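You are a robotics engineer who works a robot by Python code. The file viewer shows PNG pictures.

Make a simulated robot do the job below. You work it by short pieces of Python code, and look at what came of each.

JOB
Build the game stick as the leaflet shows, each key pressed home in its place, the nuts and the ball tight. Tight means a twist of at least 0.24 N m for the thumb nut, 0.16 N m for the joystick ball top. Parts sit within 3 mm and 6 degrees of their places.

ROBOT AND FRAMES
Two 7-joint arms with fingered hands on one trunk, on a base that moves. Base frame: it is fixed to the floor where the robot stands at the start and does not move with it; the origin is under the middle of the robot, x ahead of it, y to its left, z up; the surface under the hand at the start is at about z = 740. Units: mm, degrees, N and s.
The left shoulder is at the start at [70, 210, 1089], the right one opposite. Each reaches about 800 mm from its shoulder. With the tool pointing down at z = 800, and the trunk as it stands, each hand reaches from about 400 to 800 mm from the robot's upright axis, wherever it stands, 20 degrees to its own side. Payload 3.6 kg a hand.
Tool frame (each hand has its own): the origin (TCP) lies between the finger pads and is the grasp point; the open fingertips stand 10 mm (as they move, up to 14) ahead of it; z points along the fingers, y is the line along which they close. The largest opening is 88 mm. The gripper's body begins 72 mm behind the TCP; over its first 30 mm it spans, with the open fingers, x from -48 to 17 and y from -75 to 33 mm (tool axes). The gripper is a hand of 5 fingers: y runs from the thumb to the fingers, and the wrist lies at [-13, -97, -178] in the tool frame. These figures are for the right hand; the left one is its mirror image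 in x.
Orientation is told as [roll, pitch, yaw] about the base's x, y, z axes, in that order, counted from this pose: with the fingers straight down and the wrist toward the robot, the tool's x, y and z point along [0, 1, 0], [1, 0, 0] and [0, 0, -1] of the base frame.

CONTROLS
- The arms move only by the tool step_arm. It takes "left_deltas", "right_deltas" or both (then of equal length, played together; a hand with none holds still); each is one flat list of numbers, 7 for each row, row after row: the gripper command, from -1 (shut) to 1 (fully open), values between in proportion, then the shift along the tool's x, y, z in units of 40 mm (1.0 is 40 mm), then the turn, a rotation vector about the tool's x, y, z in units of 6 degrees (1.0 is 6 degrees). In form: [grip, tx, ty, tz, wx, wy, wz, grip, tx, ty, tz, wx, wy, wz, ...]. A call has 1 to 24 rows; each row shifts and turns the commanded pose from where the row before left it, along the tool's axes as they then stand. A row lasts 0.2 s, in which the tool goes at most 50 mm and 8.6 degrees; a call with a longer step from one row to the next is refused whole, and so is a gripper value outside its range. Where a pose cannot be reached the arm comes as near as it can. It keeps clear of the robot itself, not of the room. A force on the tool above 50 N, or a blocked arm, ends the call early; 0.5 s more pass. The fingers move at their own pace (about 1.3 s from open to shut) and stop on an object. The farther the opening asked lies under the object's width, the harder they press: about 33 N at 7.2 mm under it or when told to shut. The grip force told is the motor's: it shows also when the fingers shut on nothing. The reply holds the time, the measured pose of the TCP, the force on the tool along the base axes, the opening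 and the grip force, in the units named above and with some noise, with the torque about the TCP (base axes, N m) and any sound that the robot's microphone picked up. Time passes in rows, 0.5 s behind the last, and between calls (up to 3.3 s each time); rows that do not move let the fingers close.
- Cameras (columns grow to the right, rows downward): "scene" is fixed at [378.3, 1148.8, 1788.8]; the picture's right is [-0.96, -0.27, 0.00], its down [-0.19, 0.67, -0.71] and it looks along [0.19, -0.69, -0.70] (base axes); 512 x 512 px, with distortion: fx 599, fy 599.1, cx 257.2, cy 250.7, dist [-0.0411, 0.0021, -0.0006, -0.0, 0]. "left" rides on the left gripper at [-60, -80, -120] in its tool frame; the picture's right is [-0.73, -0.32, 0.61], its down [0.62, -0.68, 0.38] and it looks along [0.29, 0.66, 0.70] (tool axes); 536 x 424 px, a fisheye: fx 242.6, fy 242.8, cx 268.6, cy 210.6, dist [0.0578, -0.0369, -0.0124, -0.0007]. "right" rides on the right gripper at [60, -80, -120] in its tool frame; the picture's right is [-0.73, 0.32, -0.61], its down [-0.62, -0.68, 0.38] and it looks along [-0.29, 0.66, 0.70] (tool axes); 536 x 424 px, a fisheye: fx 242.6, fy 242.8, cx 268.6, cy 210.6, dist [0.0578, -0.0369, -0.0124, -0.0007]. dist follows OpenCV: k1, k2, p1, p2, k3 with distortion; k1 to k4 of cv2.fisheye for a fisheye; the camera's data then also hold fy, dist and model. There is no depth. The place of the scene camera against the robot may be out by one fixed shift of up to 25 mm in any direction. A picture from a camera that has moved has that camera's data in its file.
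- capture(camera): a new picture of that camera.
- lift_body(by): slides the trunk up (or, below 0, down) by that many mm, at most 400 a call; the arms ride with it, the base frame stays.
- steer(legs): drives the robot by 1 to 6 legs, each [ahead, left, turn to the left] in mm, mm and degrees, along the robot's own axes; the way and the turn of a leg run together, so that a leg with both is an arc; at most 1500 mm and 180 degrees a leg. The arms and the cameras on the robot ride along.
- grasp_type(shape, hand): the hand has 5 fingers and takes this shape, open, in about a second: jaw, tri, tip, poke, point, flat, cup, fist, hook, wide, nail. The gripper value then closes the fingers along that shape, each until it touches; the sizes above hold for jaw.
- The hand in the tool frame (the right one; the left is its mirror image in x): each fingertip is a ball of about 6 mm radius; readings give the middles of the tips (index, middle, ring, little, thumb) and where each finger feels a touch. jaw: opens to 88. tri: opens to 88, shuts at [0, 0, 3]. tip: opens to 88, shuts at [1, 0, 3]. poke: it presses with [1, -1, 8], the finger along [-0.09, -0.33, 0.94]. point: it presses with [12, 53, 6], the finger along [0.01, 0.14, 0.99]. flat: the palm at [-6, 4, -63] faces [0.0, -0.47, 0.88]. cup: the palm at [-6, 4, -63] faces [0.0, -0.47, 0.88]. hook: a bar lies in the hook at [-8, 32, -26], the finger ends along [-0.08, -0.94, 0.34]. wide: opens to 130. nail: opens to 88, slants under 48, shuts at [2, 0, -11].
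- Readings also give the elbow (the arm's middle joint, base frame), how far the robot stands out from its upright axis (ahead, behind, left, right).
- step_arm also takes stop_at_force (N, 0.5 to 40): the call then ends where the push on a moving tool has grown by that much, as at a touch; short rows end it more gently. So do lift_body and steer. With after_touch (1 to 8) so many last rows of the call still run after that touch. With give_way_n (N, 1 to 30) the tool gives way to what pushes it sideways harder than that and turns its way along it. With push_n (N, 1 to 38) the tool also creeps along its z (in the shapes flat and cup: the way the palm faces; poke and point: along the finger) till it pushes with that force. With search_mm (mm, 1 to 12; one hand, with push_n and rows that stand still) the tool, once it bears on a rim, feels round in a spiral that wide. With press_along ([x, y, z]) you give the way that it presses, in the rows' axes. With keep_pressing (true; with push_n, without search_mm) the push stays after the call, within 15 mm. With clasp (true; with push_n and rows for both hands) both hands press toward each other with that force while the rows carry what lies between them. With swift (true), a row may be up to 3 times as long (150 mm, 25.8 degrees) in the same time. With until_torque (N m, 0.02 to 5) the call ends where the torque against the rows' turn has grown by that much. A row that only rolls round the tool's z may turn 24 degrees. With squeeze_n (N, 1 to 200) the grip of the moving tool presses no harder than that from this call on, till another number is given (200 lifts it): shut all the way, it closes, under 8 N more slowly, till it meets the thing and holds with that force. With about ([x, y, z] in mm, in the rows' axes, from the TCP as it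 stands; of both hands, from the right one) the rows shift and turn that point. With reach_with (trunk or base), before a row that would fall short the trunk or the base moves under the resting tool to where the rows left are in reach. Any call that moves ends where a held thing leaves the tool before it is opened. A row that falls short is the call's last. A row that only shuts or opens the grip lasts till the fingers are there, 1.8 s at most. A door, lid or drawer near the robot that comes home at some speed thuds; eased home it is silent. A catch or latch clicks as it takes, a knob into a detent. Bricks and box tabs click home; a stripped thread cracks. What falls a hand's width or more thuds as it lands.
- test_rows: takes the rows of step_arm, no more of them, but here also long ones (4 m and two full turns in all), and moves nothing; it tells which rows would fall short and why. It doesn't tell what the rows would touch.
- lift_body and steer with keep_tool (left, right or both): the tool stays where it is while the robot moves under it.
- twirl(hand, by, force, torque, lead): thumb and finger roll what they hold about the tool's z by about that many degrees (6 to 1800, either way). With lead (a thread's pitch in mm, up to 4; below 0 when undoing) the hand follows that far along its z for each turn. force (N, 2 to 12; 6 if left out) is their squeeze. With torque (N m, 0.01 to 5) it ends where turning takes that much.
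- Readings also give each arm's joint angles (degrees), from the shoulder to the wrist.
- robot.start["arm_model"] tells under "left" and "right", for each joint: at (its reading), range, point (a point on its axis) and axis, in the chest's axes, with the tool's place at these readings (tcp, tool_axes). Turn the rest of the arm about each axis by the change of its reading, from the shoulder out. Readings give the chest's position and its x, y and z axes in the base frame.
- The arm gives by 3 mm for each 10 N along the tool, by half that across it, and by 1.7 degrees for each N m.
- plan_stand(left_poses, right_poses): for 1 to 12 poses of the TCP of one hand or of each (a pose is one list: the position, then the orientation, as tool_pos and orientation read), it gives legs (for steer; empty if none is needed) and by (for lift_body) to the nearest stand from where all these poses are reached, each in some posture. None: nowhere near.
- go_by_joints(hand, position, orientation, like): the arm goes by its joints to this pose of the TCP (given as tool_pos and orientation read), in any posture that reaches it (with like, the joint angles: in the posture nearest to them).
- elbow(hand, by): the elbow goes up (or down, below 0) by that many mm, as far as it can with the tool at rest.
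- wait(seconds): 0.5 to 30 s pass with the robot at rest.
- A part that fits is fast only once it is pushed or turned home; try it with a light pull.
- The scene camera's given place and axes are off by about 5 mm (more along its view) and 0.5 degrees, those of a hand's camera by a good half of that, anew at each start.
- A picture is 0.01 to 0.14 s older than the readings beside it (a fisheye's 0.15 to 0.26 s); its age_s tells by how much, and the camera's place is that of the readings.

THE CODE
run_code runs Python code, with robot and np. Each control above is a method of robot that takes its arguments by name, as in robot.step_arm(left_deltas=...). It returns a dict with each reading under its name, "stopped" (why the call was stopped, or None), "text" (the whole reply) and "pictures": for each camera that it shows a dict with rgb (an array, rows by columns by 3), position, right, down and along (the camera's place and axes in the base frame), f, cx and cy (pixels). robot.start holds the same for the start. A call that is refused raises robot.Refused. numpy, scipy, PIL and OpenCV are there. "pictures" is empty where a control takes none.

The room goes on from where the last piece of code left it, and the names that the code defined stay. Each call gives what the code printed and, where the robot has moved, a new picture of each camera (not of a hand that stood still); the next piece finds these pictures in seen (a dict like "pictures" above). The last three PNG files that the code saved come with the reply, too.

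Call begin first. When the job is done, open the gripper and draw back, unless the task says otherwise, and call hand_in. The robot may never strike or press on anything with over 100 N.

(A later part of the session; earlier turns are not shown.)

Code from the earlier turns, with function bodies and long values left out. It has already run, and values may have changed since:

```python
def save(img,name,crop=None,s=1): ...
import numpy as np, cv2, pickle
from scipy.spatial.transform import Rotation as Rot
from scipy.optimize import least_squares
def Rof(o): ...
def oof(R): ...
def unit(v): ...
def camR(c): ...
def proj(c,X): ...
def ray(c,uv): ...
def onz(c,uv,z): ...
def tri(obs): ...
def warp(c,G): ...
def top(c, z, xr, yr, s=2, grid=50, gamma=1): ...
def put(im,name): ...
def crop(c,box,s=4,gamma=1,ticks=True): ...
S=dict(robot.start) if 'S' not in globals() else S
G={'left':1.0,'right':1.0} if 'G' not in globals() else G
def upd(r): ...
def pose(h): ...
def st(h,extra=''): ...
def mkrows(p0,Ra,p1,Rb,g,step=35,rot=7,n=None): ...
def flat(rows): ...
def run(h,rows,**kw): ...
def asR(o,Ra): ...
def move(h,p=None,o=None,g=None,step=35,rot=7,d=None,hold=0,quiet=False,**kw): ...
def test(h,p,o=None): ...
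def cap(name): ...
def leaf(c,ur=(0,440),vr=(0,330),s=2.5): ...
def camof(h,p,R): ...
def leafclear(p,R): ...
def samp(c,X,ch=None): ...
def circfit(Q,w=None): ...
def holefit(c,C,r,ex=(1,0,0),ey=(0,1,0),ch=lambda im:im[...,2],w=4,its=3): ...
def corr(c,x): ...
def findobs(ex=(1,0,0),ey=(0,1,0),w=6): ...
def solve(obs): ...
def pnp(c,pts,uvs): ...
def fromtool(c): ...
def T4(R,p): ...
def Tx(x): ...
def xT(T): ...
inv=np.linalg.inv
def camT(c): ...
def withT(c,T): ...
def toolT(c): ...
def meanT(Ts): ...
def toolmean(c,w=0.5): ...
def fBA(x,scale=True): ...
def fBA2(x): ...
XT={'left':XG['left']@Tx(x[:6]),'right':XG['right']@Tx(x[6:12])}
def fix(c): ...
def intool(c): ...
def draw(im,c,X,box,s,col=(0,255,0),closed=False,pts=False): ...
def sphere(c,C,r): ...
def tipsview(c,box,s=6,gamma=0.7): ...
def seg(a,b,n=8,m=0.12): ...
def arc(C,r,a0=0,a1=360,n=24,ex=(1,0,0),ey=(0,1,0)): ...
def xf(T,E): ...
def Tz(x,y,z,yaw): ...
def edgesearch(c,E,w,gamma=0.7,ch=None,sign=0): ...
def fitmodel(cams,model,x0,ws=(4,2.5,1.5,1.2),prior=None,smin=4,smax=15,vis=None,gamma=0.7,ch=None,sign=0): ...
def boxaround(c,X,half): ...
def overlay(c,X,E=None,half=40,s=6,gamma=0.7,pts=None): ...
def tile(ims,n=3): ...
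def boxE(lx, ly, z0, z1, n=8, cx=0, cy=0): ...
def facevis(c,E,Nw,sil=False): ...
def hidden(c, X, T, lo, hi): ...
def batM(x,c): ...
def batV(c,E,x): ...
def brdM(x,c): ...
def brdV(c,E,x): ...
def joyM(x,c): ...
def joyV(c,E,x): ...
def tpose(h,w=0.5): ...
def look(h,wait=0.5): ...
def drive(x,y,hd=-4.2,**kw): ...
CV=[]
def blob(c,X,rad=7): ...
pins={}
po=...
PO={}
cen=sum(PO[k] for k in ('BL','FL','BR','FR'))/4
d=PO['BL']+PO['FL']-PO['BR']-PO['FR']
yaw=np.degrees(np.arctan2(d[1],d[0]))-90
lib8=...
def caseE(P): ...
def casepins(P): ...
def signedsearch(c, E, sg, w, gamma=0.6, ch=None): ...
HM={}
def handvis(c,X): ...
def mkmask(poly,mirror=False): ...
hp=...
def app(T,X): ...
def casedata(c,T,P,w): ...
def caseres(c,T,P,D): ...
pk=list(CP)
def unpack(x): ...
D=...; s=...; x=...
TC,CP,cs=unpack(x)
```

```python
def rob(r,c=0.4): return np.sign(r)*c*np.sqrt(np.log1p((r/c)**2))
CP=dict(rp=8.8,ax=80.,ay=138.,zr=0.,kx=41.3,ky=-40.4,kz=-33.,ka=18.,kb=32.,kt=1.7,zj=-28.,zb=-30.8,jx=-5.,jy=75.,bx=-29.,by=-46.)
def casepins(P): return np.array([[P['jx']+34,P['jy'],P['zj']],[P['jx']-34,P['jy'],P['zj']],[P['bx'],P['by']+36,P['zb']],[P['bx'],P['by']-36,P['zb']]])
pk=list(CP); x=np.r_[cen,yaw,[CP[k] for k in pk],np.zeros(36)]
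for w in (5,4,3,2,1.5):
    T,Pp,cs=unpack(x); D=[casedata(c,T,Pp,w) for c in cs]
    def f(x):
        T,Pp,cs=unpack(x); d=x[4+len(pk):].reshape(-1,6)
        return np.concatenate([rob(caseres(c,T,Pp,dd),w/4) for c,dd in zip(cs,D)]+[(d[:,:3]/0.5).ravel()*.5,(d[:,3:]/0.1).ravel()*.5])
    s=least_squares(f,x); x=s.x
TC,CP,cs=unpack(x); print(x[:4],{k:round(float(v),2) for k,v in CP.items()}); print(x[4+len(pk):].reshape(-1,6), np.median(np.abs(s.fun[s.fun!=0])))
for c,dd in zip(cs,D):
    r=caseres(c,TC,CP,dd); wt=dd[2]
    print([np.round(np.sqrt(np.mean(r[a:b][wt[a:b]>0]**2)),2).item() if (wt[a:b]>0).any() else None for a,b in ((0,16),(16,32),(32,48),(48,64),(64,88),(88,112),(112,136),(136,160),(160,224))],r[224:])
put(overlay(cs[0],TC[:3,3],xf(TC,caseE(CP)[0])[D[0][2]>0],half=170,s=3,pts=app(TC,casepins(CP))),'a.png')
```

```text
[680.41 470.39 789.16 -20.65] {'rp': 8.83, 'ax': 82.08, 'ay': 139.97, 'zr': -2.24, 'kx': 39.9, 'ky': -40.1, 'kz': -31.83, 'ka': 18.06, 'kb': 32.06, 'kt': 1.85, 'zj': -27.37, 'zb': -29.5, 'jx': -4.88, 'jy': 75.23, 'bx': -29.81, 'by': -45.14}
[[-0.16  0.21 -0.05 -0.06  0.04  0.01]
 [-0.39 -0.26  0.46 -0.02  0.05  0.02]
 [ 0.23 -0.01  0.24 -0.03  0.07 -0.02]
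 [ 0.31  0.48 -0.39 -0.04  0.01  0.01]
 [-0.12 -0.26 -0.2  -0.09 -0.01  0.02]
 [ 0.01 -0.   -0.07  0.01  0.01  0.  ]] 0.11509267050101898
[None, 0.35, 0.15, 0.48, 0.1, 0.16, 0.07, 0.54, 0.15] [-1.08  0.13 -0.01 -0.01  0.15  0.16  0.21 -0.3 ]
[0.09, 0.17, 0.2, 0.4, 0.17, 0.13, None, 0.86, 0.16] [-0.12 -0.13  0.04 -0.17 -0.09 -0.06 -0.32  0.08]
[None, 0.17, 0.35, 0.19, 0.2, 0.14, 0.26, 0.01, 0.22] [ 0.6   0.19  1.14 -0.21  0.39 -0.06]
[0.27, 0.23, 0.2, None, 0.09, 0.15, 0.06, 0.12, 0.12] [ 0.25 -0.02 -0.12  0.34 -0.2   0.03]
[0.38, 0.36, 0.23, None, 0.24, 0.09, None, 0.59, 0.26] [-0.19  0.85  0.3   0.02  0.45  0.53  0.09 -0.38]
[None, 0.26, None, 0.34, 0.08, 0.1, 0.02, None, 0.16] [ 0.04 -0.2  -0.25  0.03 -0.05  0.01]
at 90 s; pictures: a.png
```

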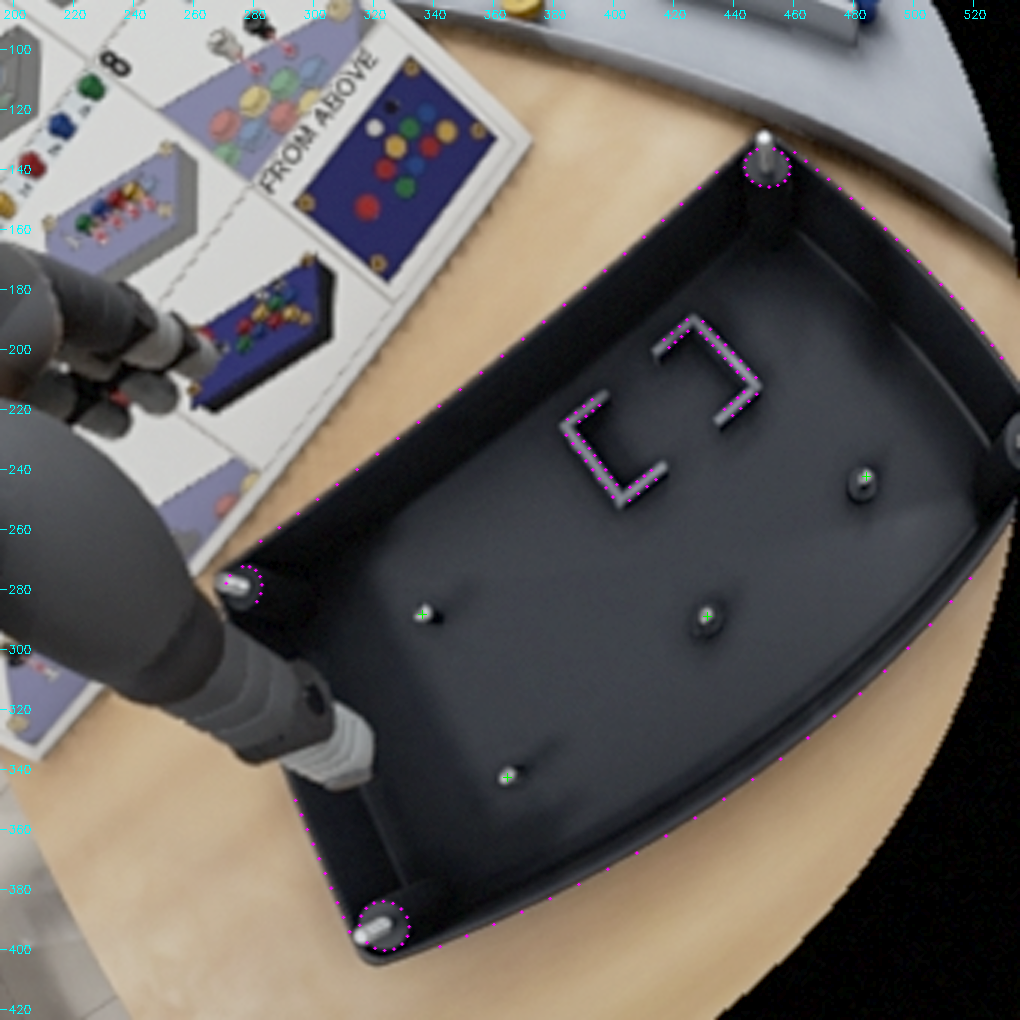

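```python
r=move('left',[700,400,950],[0,0,-10])
print(S['left_joint angles'],S['right_joint angles'],S['right_tool_pos'])
r=upd(robot.go_by_joints(hand='right',position=[620,-20,1000],orientation=[0,-20,20],like=[70,70,-60,110,70,-70,30])); st('right'); print(S['right_joint angles'],S['right_elbow'])
Rl=Rof([0,0,-40]); pl=np.array([760,280,990.])
for o in ([0,-30,45],[0,-35,35],[15,-30,35]):
    R=Rof(o); cp=pl+Rl@np.array([-230,-10,-50]); p=cp-R@np.array([60,-80,-120.])
    print(o,p,proj(camof('right',p,R),pl+np.array([[0,0,0],[0,60,-60],[0,-70,-100]])@Rl.T).ravel(),test('right',p,o)[:150])
print(test('left',pl,[0,0,-40]))
```

```text
left t 92.3 p [699.3, 398.9, 950.4] o [0.0, -0.1, -9.8] F [0.3, 1.0, -1.0] M [-0.02, -0.01, -0.03] gap 85.9 gf 0.0 stop: None
    | left joints allow a turn about the tool's z of: [100.0, -90.0]
[113.5, 55.7, -111.1, 111.9, 70.8, -60.6, 57.2] [128.4, 71.7, -116.6, 117.4, -102.1, 67.2, -131.9] [619.4, -108.7, 1000.6]
 right t 95.9 p [619.6, -20.3, 998.6] o [0.1, -20.0, 20.1] F [0.2, 1.1, 0.2] M [0.02, 0.02, 0.01] gap 87.6 gf 0.1 stop: None
[59.1, 72.4, -45.1, 130.1, 62.9, -57.9, 34.7] [280.9, -280.2, 1045.0]
[0, -30, 45] [738.34 159.23 976.08] [218.25 141.81 306.74 138.17 235.57  13.64] every row is in reach
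right fingertips at the last pose, as now bent (base frame): [[766.0, 193.0, 1000.0], [777.0, 185.0, 1000.0], [786.0, 174.0, 100
[0, -35, 35] [748.98 138.16 987.59] [171.09 131.45 260.5  123.5  188.54   1.39] every row is in reach
right fingertips at the last pose, as now bent (base frame): [[781.0, 166.0, 1015.0], [790.0, 155.0, 1015.0], [796.0, 143.0, 101
[15, -30, 35] [730.51 165.64 966.17] [215.29 148.69 300.76 124.84 201.35  20.51] every row is in reach
right fingertips at the last pose, as now bent (base frame): [[763.0, 195.0, 991.0], [774.0, 185.0, 988.0], [782.0, 174.0, 987.0
every row is in reach
left fingertips at the last pose, as now bent (base frame): [[796.0, 245.0, 988.0], [805.0, 255.0, 986.0], [814.0, 266.0, 990.0], [820.0, 277.0, 1006.0], [722.0, 313.0, 989.0]]
at 96 s; pictures: scene, right, left
```

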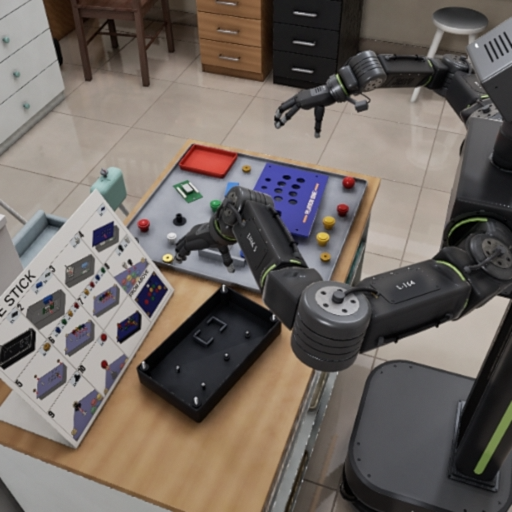

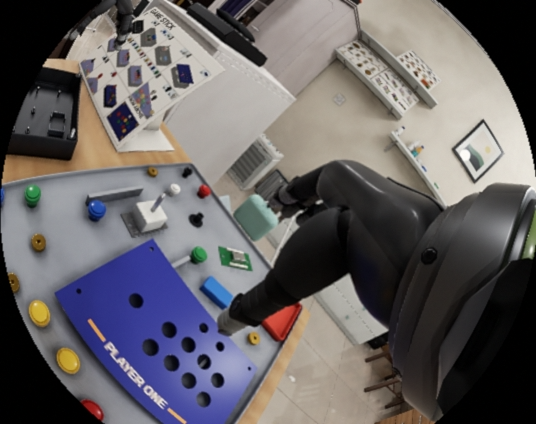

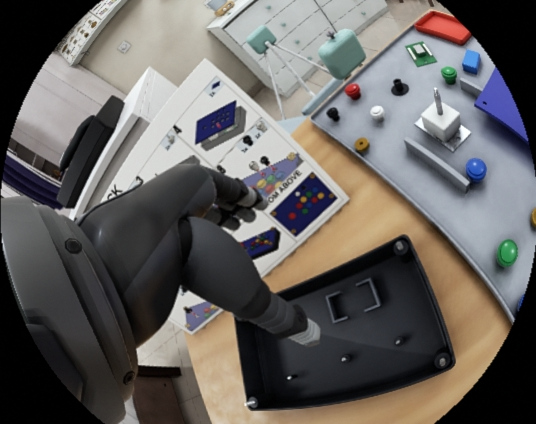

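```python
r=move('right',[735,115,990],[0,-35,35])
r=move('left',pl,[0,0,-40])
def gof(gap): return float(np.clip(gap/44-1,-1,1))
def grip(h,gap=None,g=None,n=1,**kw):
    g=gof(gap) if g is None else g
    return run(h,[[g,0,0,0,0,0,0]]*n,**kw)
def sideview(c,T,x=0,s=3.5,yr=(-80,75),zr=(-110,20)):
    Y,Z=np.meshgrid(np.arange(yr[0],yr[1],1/s),np.arange(zr[0],zr[1],1/s))
    im=warp(c,app(T,np.stack([np.full_like(Y,x),Y,Z],-1))); im=(255*(im/255.)**0.6).astype(np.uint8); ov=im.copy()
    for y in range(yr[0],yr[1],10): cv2.line(ov,(int((y-yr[0])*s),0),(int((y-yr[0])*s),im.shape[0]),(0,255,255) if y else (255,0,0),1)
    for z in range(zr[0],zr[1],10): cv2.line(ov,(0,int((z-zr[0])*s)),(im.shape[1],int((z-zr[0])*s)),(0,255,255) if z else (255,0,0),1)
    im=cv2.addWeighted(im,.75,ov,.25,0)
    for y in range(yr[0],yr[1],20): cv2.putText(im,str(y),(int((y-yr[0])*s),12),0,.4,(255,255,0),1)
    for z in range(zr[0]+10,zr[1],20): cv2.putText(im,str(z),(0,int((z-zr[0])*s)),0,.4,(255,255,0),1)
    return im
HS={}
for shape,gaps in (('jaw',(40,)),('tri',(56,40,28)),('tip',(56,40,28,16)),('nail',(40,28,16))):
    upd(robot.grasp_type(shape=shape,hand='left'))
    for gp in gaps:
        grip('left',gp,n=2); cr=look('right'); cl=look('left',0); HS[shape,gp]=(cr,cl); print(shape,gp,S['left_finger_gap'],S['left_fingertips'])
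ks=list(HS)
put(tile([sideview(HS[k][0],HS[k][1]['T']) for k in ks[:6]],3),'a.png')
put(tile([sideview(HS[k][0],HS[k][1]['T']) for k in ks[6:]],3),'b.png')
put(tile([crop(HS[k][1],(170,140,370,360),2,0.7) for k in ks],4),'c.png')
```

```text
right t 97.7 p [736.2, 114.6, 991.4] o [-0.3, -34.7, 34.9] F [0.4, -0.4, -0.5] M [0.0, 0.0, 0.0] gap 87.6 gf 0.0 stop: None
    | right joints allow a turn about the tool's z of: [50.0, -160.0]
 left t 99.3 p [760.9, 280.5, 989.3] o [-0.2, 0.3, -39.8] F [0.5, 0.7, 0.3] M [0.01, 0.02, 0.0] gap 85.9 gf 0.0 stop: None
    | left joints allow a turn about the tool's z of: [60.0, -100.0]
jaw 40 40.0 [[-5.3, 26.1, 2.8], [8.5, 26.1, 2.4], [22.8, 25.8, 0.5], [35.5, 27.7, -9.3], [-0.3, -25.9, 3.1]]
tri 56 57.0 [[-6.9, 32.7, 4.2], [6.8, 33.7, 2.4], [21.0, -5.6, -47.0], [30.3, -7.4, -52.4], [0.1, -34.2, 3.1]]
tri 40 39.5 [[-6.2, 26.5, 3.0], [6.3, 26.5, 2.7], [21.0, -5.6, -47.0], [30.3, -7.4, -52.4], [0.3, -26.4, 2.4]]
tri 28 28.9 [[-7.7, 20.9, 2.7], [6.9, 20.1, 3.9], [20.3, -6.5, -46.6], [30.2, -7.7, -51.3], [0.8, -21.7, 1.9]]
tip 56 57.5 [[0.6, 34.3, 3.3], [7.5, -2.9, -38.8], [20.3, -6.5, -46.6], [30.2, -7.7, -51.3], [-0.4, -34.2, 3.0]]
tip 40 39.9 [[0.0, 26.0, 3.5], [8.5, -3.1, -39.5], [20.3, -6.5, -46.6], [30.2, -7.7, -51.3], [-0.1, -28.2, 2.2]]
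tip 28 29.5 [[0.3, 20.4, 3.5], [6.7, -3.2, -39.9], [21.4, -5.2, -45.7], [31.1, -6.9, -51.9], [0.1, -19.9, 2.6]]
tip 16 14.8 [[-0.6, 13.0, 3.7], [6.7, -3.2, -39.9], [21.2, -5.6, -47.0], [31.1, -6.9, -51.9], [0.6, -15.0, 2.7]]
nail 40 40.6 [[-0.8, 26.6, -10.5], [6.3, -3.1, -38.7], [20.4, -5.8, -46.3], [30.1, -6.2, -51.8], [-0.3, -26.1, -11.2]]
nail 28 28.4 [[-1.0, 20.1, -11.1], [6.3, -3.1, -38.7], [21.4, -6.3, -46.6], [30.1, -6.2, -51.8], [-1.5, -20.8, -11.2]]
nail 16 15.3 [[-1.9, 13.9, -10.2], [6.1, -2.2, -40.0], [20.6, -6.1, -46.4], [30.1, -6.2, -51.8], [-2.2, -15.4, -12.5]]
at 124 s; pictures: scene, right, left, a.png, b.png, c.png
```

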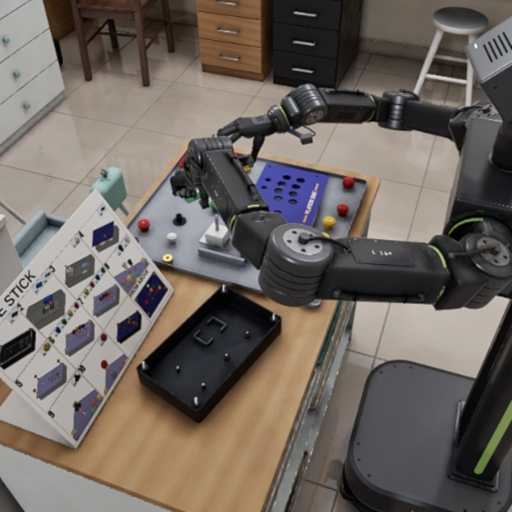

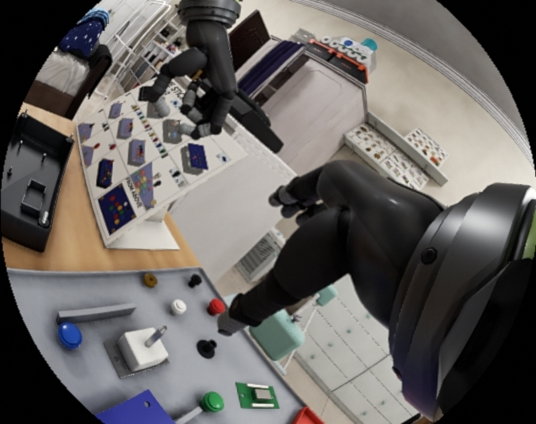

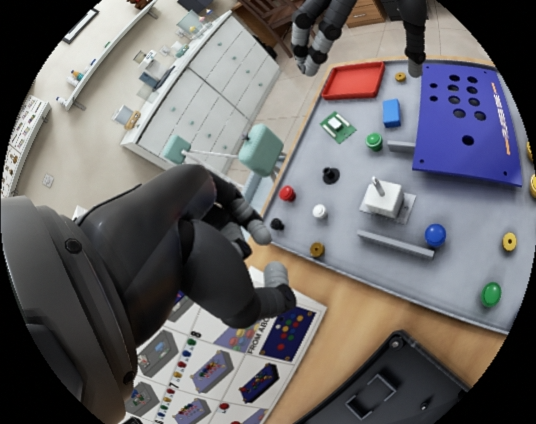

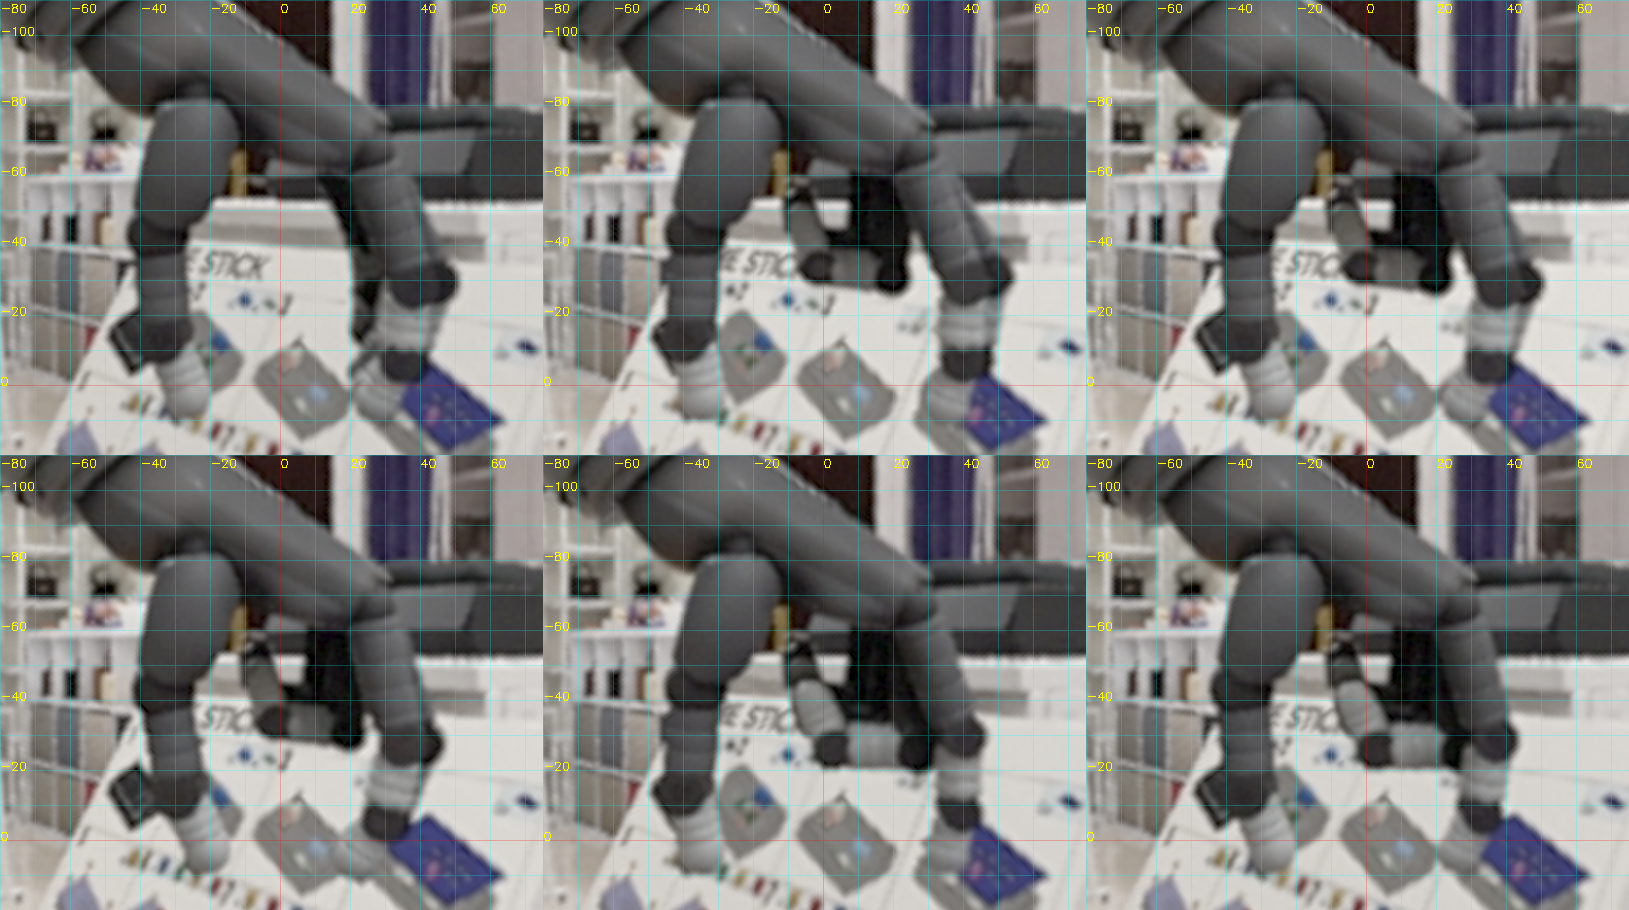

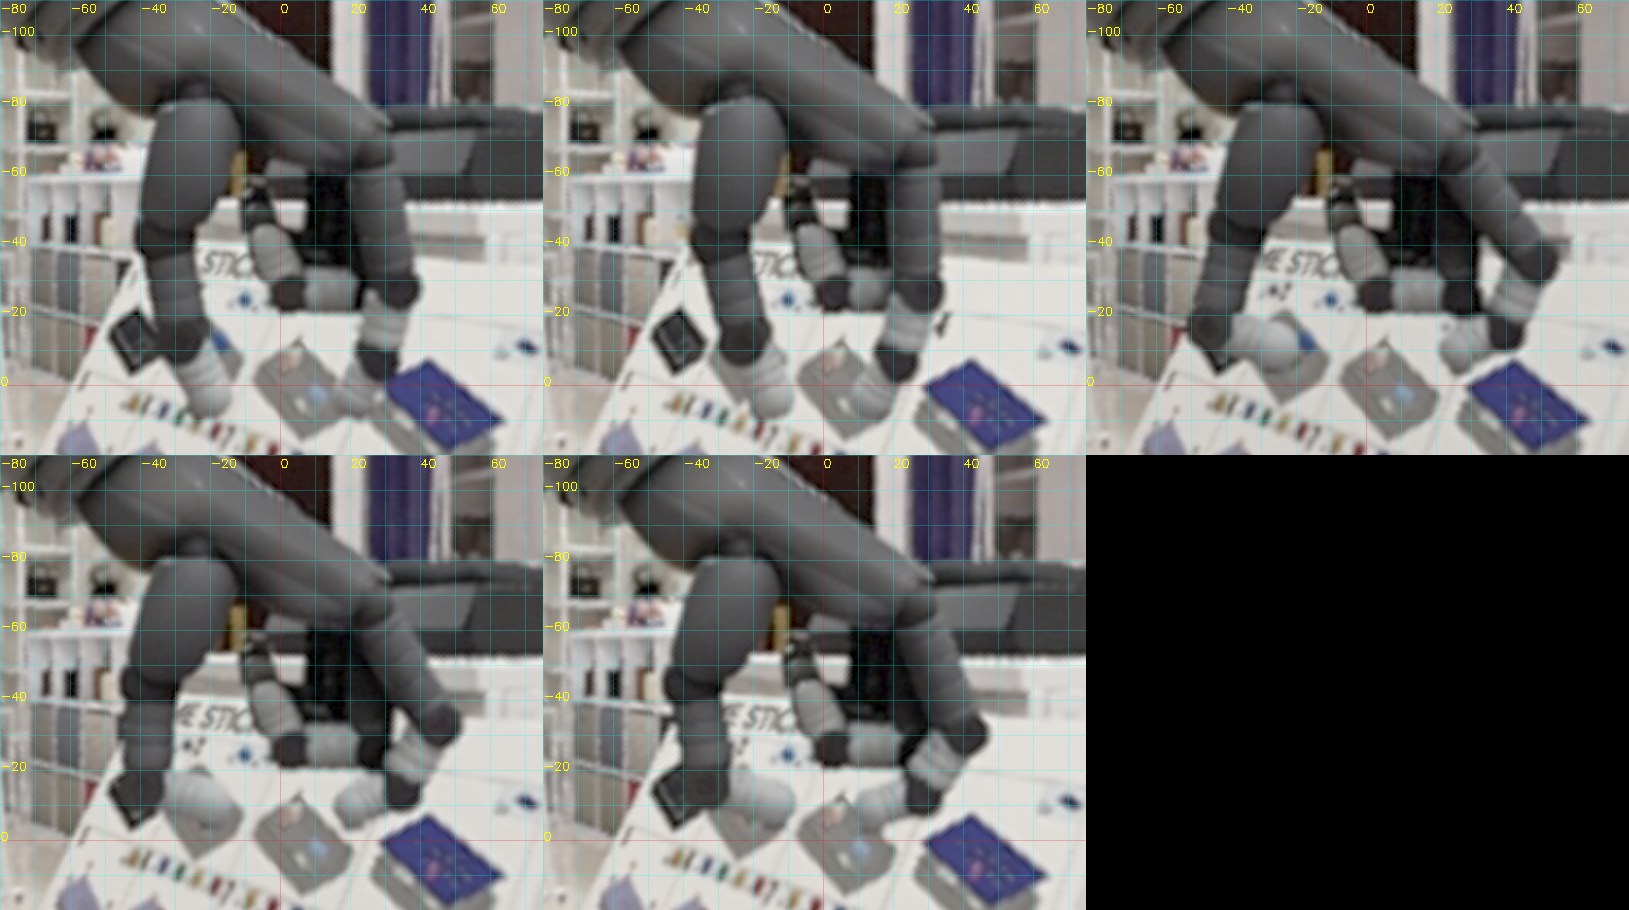

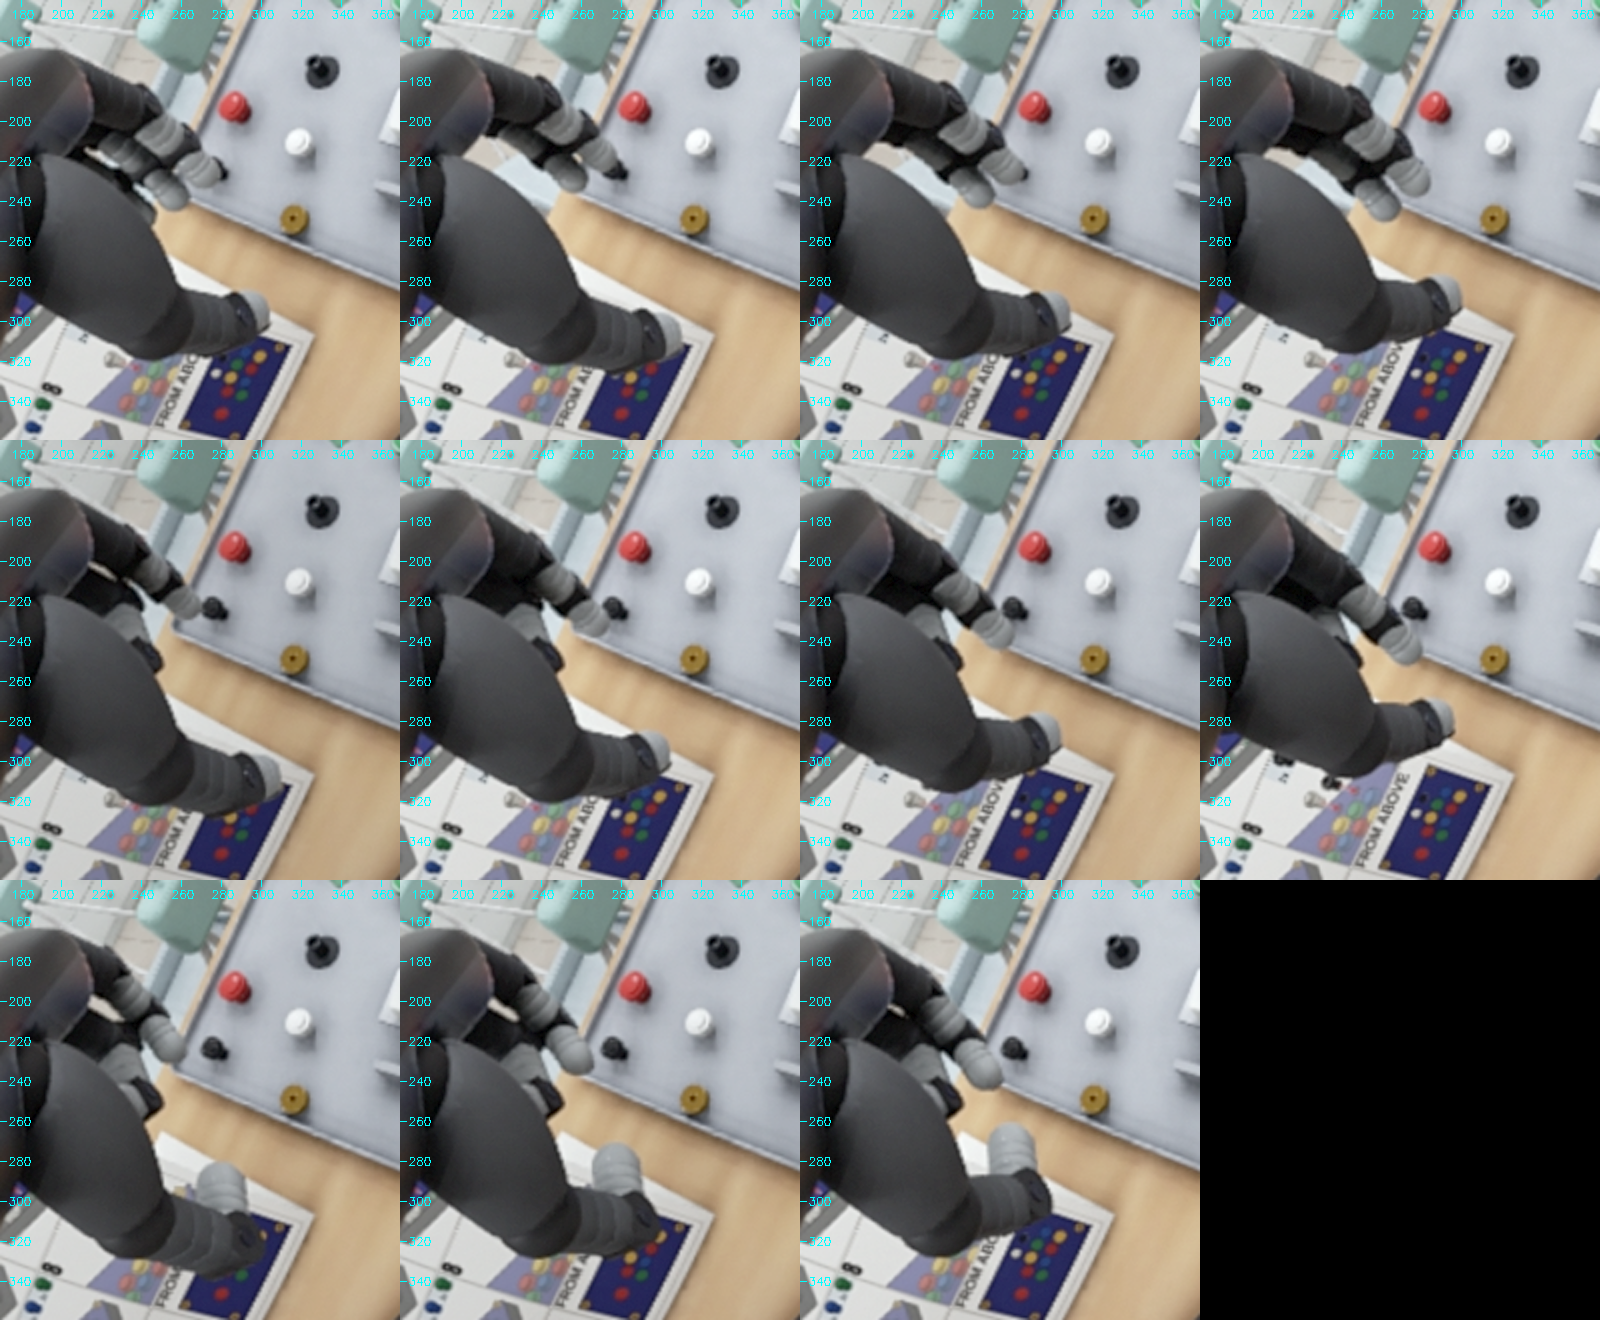

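```python
lib9=r'''
def gof(gap): return float(np.clip(gap/44-1,-1,1))
def grip(h,gap=None,g=None,n=1,**kw):
    g=gof(gap) if g is None else g
    return run(h,[[g,0,0,0,0,0,0]]*n,**kw)
def shape(h,s):
    r=upd(robot.grasp_type(shape=s,hand=h)); G[h]=1.0; return r
def rel(h,Tcur,Tgoal,g=None,step=35,rot=7,n=None,hold=0,quiet=True,**kw):
    g=G[h] if g is None else g
    rows=mkrows(Tcur[:3,3],Tcur[:3,:3],Tgoal[:3,3],Tgoal[:3,:3],g,step,rot,n)+[[g,0,0,0,0,0,0]]*hold
    r=run(h,rows,**kw)
    if not quiet or r['stopped']: st(h)
    return r
def TP(p,o): return T4(Rof(o),np.array(p,float))
def up(T,dz): 
    T=T.copy(); T[2,3]+=dz; return T
def inbase(ahead,left,z):
    bx,by,bh=S['robot x, y, heading']; a=np.radians(bh)
    return np.array([bx+ahead*np.cos(a)-left*np.sin(a),by+ahead*np.sin(a)+left*np.cos(a),z])
def hd(): return S['robot x, y, heading'][2]
def fmt(T): return '%s %s'%(T[:3,3],oof(T[:3,:3]))
def rob(r,c=0.4): return np.sign(r)*c*np.sqrt(np.log1p((r/c)**2))
'''
open('lib9.py','w').write(lib9); exec(lib9)
r=move('right',inbase(450,-300,1000),[0,-15,hd()+10])
shape('left','tip')
r=move('left',inbase(500,200,930),[0,0,hd()],g=gof(46))
drive(120,-140)
r=move('left',[800.5,-48,830],[0,-7,8.9])
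c=look('left')
xb1,info=fitmodel([c],lambda x,c:batM(np.r_[x,30.5,58.4,18],c),[800.5,-48.1,744.6,8.9],vis=lambda c,E,x:batV(c,E,x)*handvis(c,E[:,0]),prior=[3,3,1,3]);print(xb1,info)
put(overlay(c,xb1[:3],batM(np.r_[xb1,30.5,58.4,18],c),half=70,s=6),'a.png')
```

```text
right t 126.2 p [569.2, -102.7, 997.6] o [0.3, -15.0, 5.6] F [-0.4, -0.1, -0.6] M [-0.02, 0.02, 0.0] gap 87.6 gf 0.1 stop: None
    | right joints allow a turn about the tool's z of: [20.0, -80.0]
 left t 128.9 p [655.5, 393.0, 930.4] o [0.2, -0.3, -4.1] F [-0.1, 0.9, -0.6] M [-0.03, -0.03, 0.0] gap 45.4 gf 0.1 stop: None
    | left joints allow a turn about the tool's z of: [120.0, -90.0]
base [117.7, -141.0, -4.6] None
 left t 133.5 p [801.1, -47.3, 830.5] o [0.0, -7.0, 8.9] F [0.5, 0.0, -0.5] M [0.01, 0.01, 0.0] gap 45.8 gf 0.1 stop: None
    | left joints allow a turn about the tool's z of: [40.0, -70.0]
[800.56 -48.81 744.7    8.74] {'n': 43, 'N': 76, 'med': 0.11}
at 134 s; pictures: scene, right, left, a.png
```

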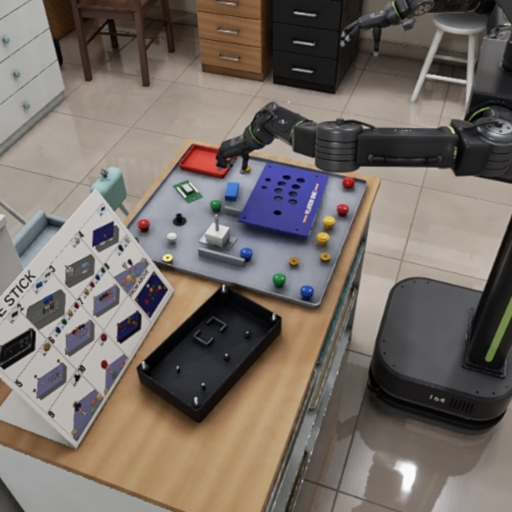

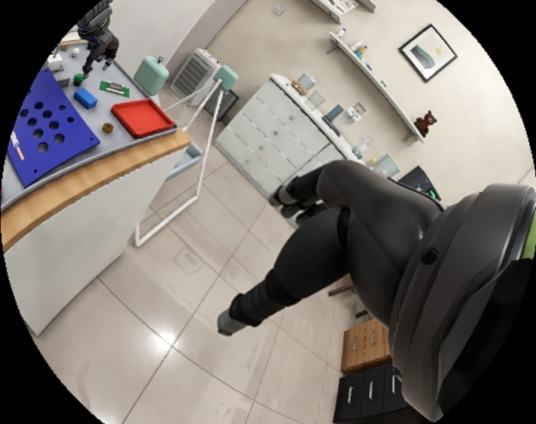

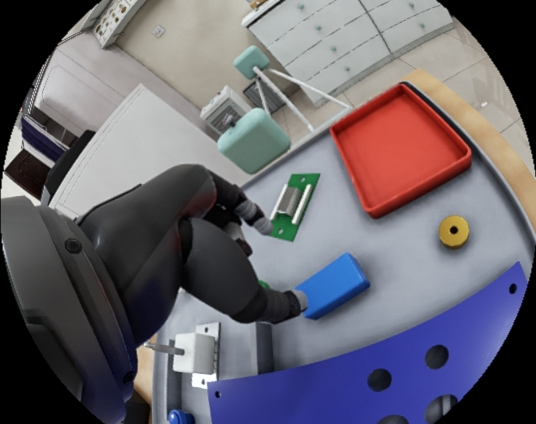

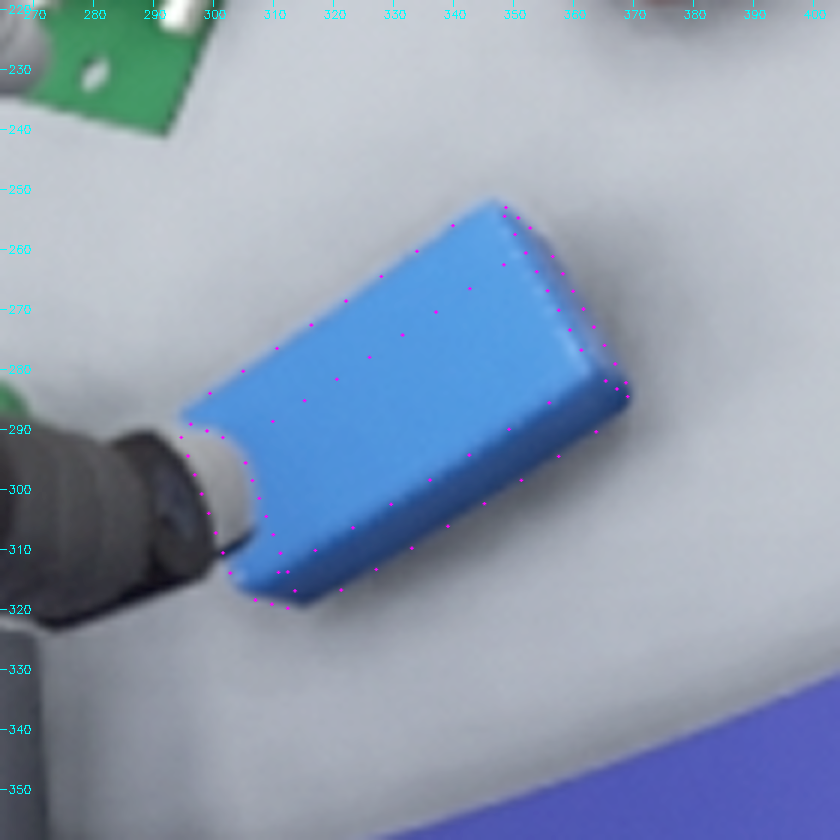

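```python
Rg=Rof([0,-7,xb1[3]]); pg=np.array([xb1[0],xb1[1],756.5])-Rg@[0,0,3]; Tg=T4(Rg,pg)
rel('left',c['T'],up(Tg,25),step=20)
c=look('left')
xb2,info=fitmodel([c],lambda x,c:batM(np.r_[x,30.5,58.4,18],c),xb1,vis=lambda c,E,x:batV(c,E,x)*handvis(c,E[:,0]),prior=[3,3,1,3]);print(xb2,info,fmt(c['T']))
pg=np.array([xb2[0],xb2[1],xb2[2]+12])-Rg@[0,0,3]; Tg=T4(Rg,pg)
rel('left',c['T'],Tg,step=6,stop_at_force=4,quiet=False)
c=look('left'); put(crop(c,(190,160,390,340),5,0.7),'a.png')
r=grip('left',g=-1,squeeze_n=12); st('left'); print(r['text'])
```

```text
[801.09 -48.01 743.5    8.7 ] {'n': 39, 'N': 76, 'med': 0.2} [799.28 -48.38 784.82] [-0.03 -7.06  8.88]
 left t 138.2 p [800.6, -46.5, 758.2] o [0.0, -7.0, 8.9] F [-0.1, -1.3, 1.8] M [-0.02, 0.08, 0.04] gap 45.4 gf 0.1 stop: None
    | left_touch: [-, -, -, -, [-4.4, -33.1, 9.5]]
    | left joints allow a turn about the tool's z of: [40.0, -60.0]
 left t 140.2 p [802.1, -47.3, 758.1] o [0.0, -7.1, 8.9] F [-0.1, -0.2, 0.8] M [0.01, 0.01, -0.01] gap 27.8 gf 12.0 stop: None
    | left_mean force: [-0.15, -0.22, 0.92]
    | left_touch: [[0.0, 15.1, 3.0], -, -, -, [0.0, -16.5, 2.8]]
    | right_mean force: [-0.14, -0.16, 0.1]
    | left joints allow a turn about the tool's z of: [40.0, -60.0]
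t: 140.2
left_tool_pos: [802.1, -47.3, 758.1]
left_orientation: [0.0, -7.1, 8.9]
left_contact_force: [-0.1, -0.2, 0.8]
left_mean force: [-0.15, -0.22, 0.92]
left_moment: [0.01, 0.01, -0.01]
left_finger_gap: 27.8
left_gripper_force: 12.0
left_shape: tip
left_fingertips: [[0.5, 17.2, 3.9], [6.8, -3.0, -43.2], [20.4, -5.6, -50.1], [30.1, -7.0, -53.9], [-0.5, -20.7, 1.7]]
left_touch: [[0.0, 15.1, 3.0], -, -, -, [0.0, -16.5, 2.8]]
left_joint angles: [85.6, 23.2, -115.2, 71.6, 43.5, -51.5, 90.7]
left_elbow: [499.0, 138.4, 1052.1]
right_tool_pos: [542.2, -474.7, 999.1]
right_orientation: [0.2, -15.1, 5.2]
right_contact_force: [0.2, 0.3, 0.0]
right_mean force: [-0.14, -0.16, 0.1]
right_moment: [0.0, 0.05, -0.01]
right_finger_gap: 87.6
right_gripper_force: 0.1
right_shape: jaw
right_fingertips: [[5.6, 48.8, 2.2], [-8.8, 50.0, 3.2], [-22.4, 50.1, 0.2], [-36.2, 48.4, -16.3], [0.3, -49.8, 1.3]]
right_joint angles: [50.9, 92.3, -38.3, 135.6, 67.2, -55.9, 43.1]
right_elbow: [162.7, -663.0, 1101.9]
left joints allow a turn about the tool's z of: [40.0, -60.0]
trunk travel left (down, up): [-625.0, 315.0]
robot x, y, heading: [117.7, -141.0, -4.6]
stands out: [714.0, 267.0, 384.0, 586.0]
chest position: [119.6, -140.0, 1088.8]
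chest axes: [[0.9969, -0.0788, -0.0026], [0.0788, 0.9969, 0.001], [0.0025, -0.0012, 1.0]]
at 140 s; pictures: scene, left, a.png
```

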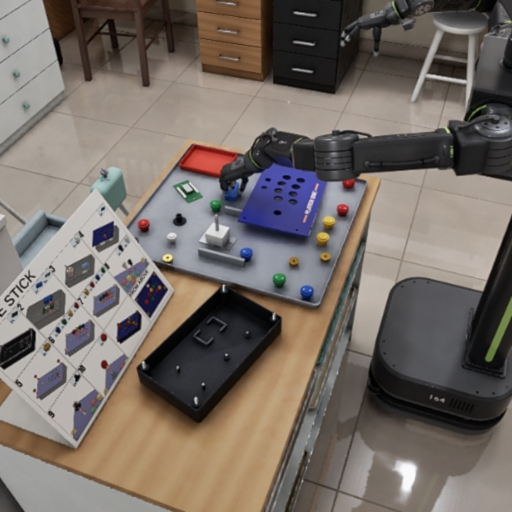

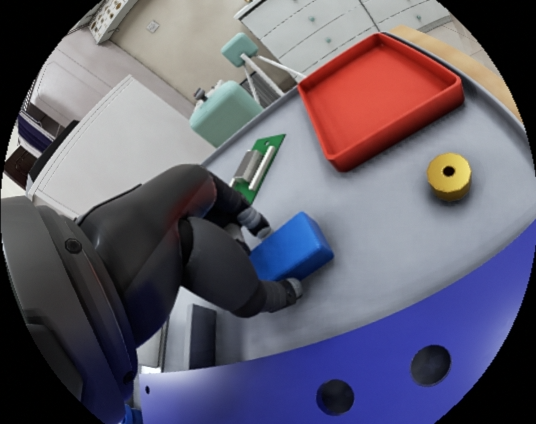

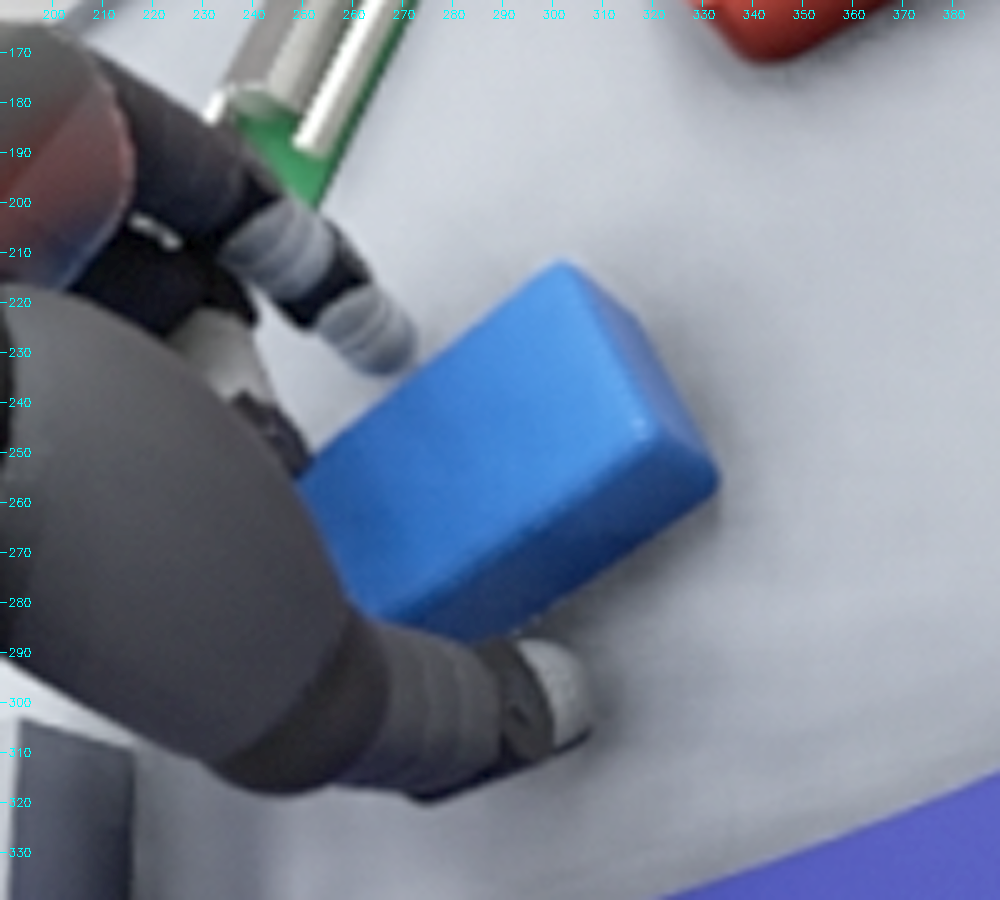

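```python
move('left',d=[0,0,24],step=8); move('left',d=[0,0,70],step=25)
c=look('left')
hp_tip=[(0,190),(75,210),(185,160),(215,165),(250,203),(274,228),(262,238),(250,240),(252,252),(265,280),(300,278),(306,295),(275,314),(245,320),(185,292),(140,345),(130,424),(0,424)]
ct=intool(c); ct['mask']=mkmask(hp_tip)
def T6(x): return T4(Rot.from_euler('xyz',x[3:6],degrees=True).as_matrix(),x[:3])
B0=inv(Tg)@Tz(xb2[0],xb2[1],744.5,xb2[3])
def batM6(x,c): return xf(B0@T6(x),boxE(30.2,58.2,0,18)[0])
def batV6(c,E,x): return facevis(c,E,boxE(1,1,0,1)[1]@(B0@T6(x))[:3,:3].T)*handvis(c,E[:,0])
xh,info=fitmodel([ct],batM6,np.zeros(6),vis=batV6,prior=[3,3,2,5,8,5],ws=(5,3,2,1.5)); print(xh,info)
BH=B0@T6(xh); print(BH)
put(overlay(ct,BH[:3,3],batM6(xh,ct)[batV6(ct,batM6(xh,ct),xh)>0],half=70,s=6),'a.png')
```

```text
left t 141.4 p [801.8, -45.7, 782.5] o [0.0, -7.1, 8.9] F [0.4, 0.2, -0.1] M [0.02, 0.02, -0.02] gap 27.4 gf 11.8 stop: None
    | left_touch: [[0.4, 15.3, 2.8], -, -, -, [0.0, -16.7, 3.1]]
    | left joints allow a turn about the tool's z of: [40.0, -70.0]
 left t 142.6 p [801.7, -46.8, 852.1] o [-0.1, -7.1, 8.9] F [-0.4, 0.2, -0.7] M [-0.04, -0.01, -0.03] gap 27.4 gf 11.5 stop: None
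    | left_touch: [[0.2, 15.1, 3.6], -, -, -, [-0.6, -17.0, 3.1]]
    | left joints allow a turn about the tool's z of: [40.0, -70.0]
[ 0.08 -1.04 -0.3   3.   -2.15  0.46] {'n': 32, 'N': 76, 'med': 0.16}
[[ 0.01  1.   -0.05 -1.04]
 [ 1.   -0.    0.08 -1.29]
 [ 0.08 -0.05 -1.   14.22]
 [ 0.    0.    0.    1.  ]]
at 143 s; pictures: scene, left, a.png
```

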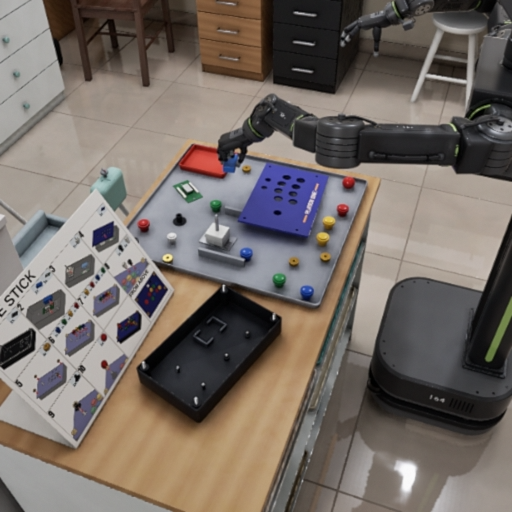

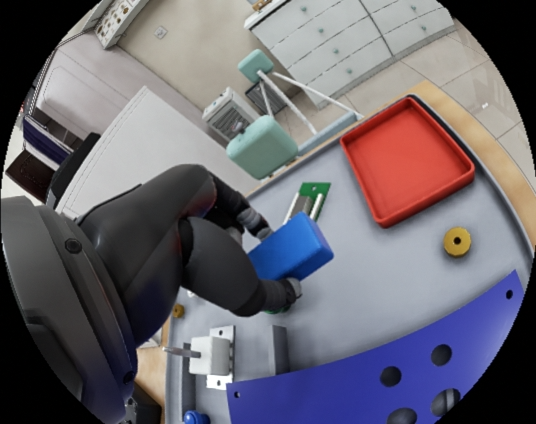

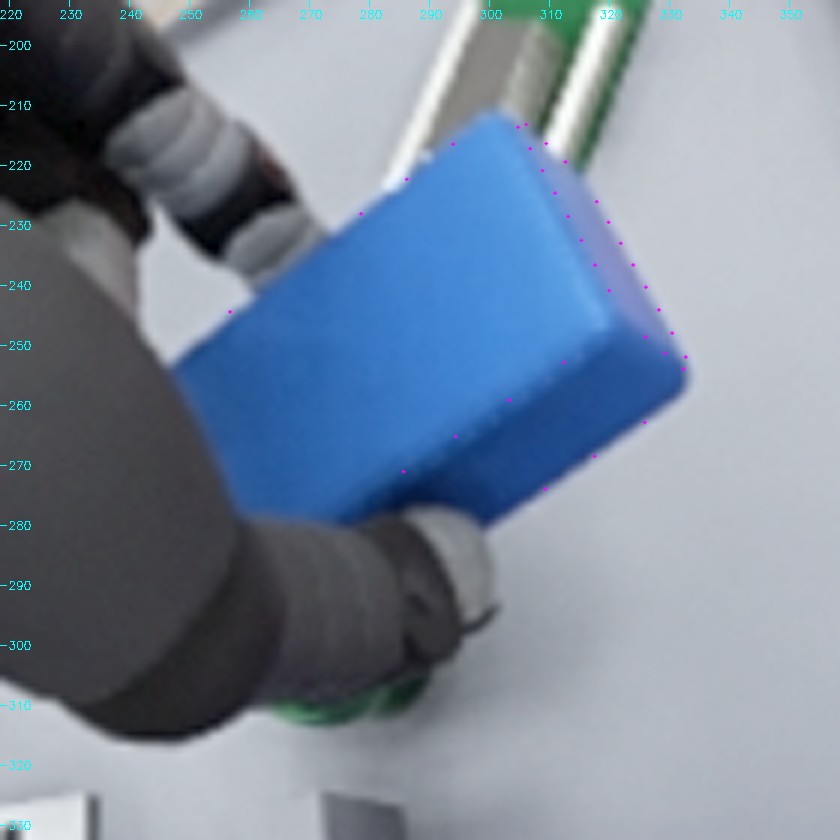

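```python
lib10=r'''
def T6(x): return T4(Rot.from_euler('xyz',x[3:6],degrees=True).as_matrix(),x[:3])
def locase(c,mask=None,ws=(4,2.5,1.5),T0=None,sig=(1.5,0.25),hide=None,verbose=True):
    # returns the camera (and tool pose 'T') moved so that the case model at TC fits the picture
    T0=TC if T0 is None else T0
    c=dict(c)
    if mask is not None: c['mask']=mask
    def cam(x): 
        d=withT(c,c['T']@Tx(x)@XT[c['name']]); d['T']=c['T']@Tx(x); return d
    x=np.zeros(6)
    for w in ws:
        D=casedata(cam(x),T0,CP,w)
        if hide is not None:
            q,nn,wt,b=D; wt=wt*~hide(cam(x),app(T0,caseE(CP)[0][:,0])); hp_=hide(cam(x),app(T0,casepins(CP))); D=(q,nn,wt,[None if h_ else b_ for h_,b_ in zip(hp_,b)])
        s=least_squares(lambda x:np.r_[rob(caseres(cam(x),T0,CP,D),w/4),x[:3]/sig[0]*.5,x[3:]/sig[1]*.5],x); x=s.x
    d=cam(x); r=caseres(d,T0,CP,D); d['E']=xf(T0,caseE(CP)[0])[D[2]>0]
    if verbose: print('locase',x,'n',int((D[2]>0).sum()),'pins',sum(b is not None for b in D[3]),'med',np.median(np.abs(r[r!=0])).round(2))
    return d
'''
open('lib10.py','w').write(lib10); exec(lib10)
xh,info=fitmodel([ct],batM6,np.zeros(6),vis=batV6,prior=[3,3,0.5,.1,.1,2],ws=(3,2,1.5)); print(xh,info); BH=B0@T6(xh)
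move('left',[690,20,900],[0,-7,-15],quiet=True)
drive(140,200)
Tb=TC@Tz(40,-40,-44.5,0)   # battery seated
Tgoal=Tb@inv(BH); print(fmt(Tgoal))
move('left',Tgoal[:3,3]+[0,0,70],Tgoal[:3,:3],quiet=True)
c=look('left')
hideB=lambda c,X:hidden(c,X,c['T']@BH,[-17,-31,-2],[17,31,20])
d=locase(c,mkmask(hp_tip),hide=hideB)
print(xT(inv(Tb)@d['T']@BH))
put(overlay(d,TC[:3,3],d['E'],half=170,s=3,pts=app(TC,casepins(CP))),'a.png')
```

```text
[-0.8  -1.41 -0.02  0.   -0.01 -0.31] {'n': 29, 'N': 76, 'med': 0.29}
base [138.6, 198.0, -4.1] None
[704.63 420.02 758.66] [ -0.    -6.99 -20.31]
locase [ 0.03  0.82  0.13 -0.17  0.06  0.04] n 137 pins 4 med 0.13
[-0.69 -1.55 70.65 -0.11  0.08 -0.08]
at 149 s; pictures: scene, right, left, a.png
```

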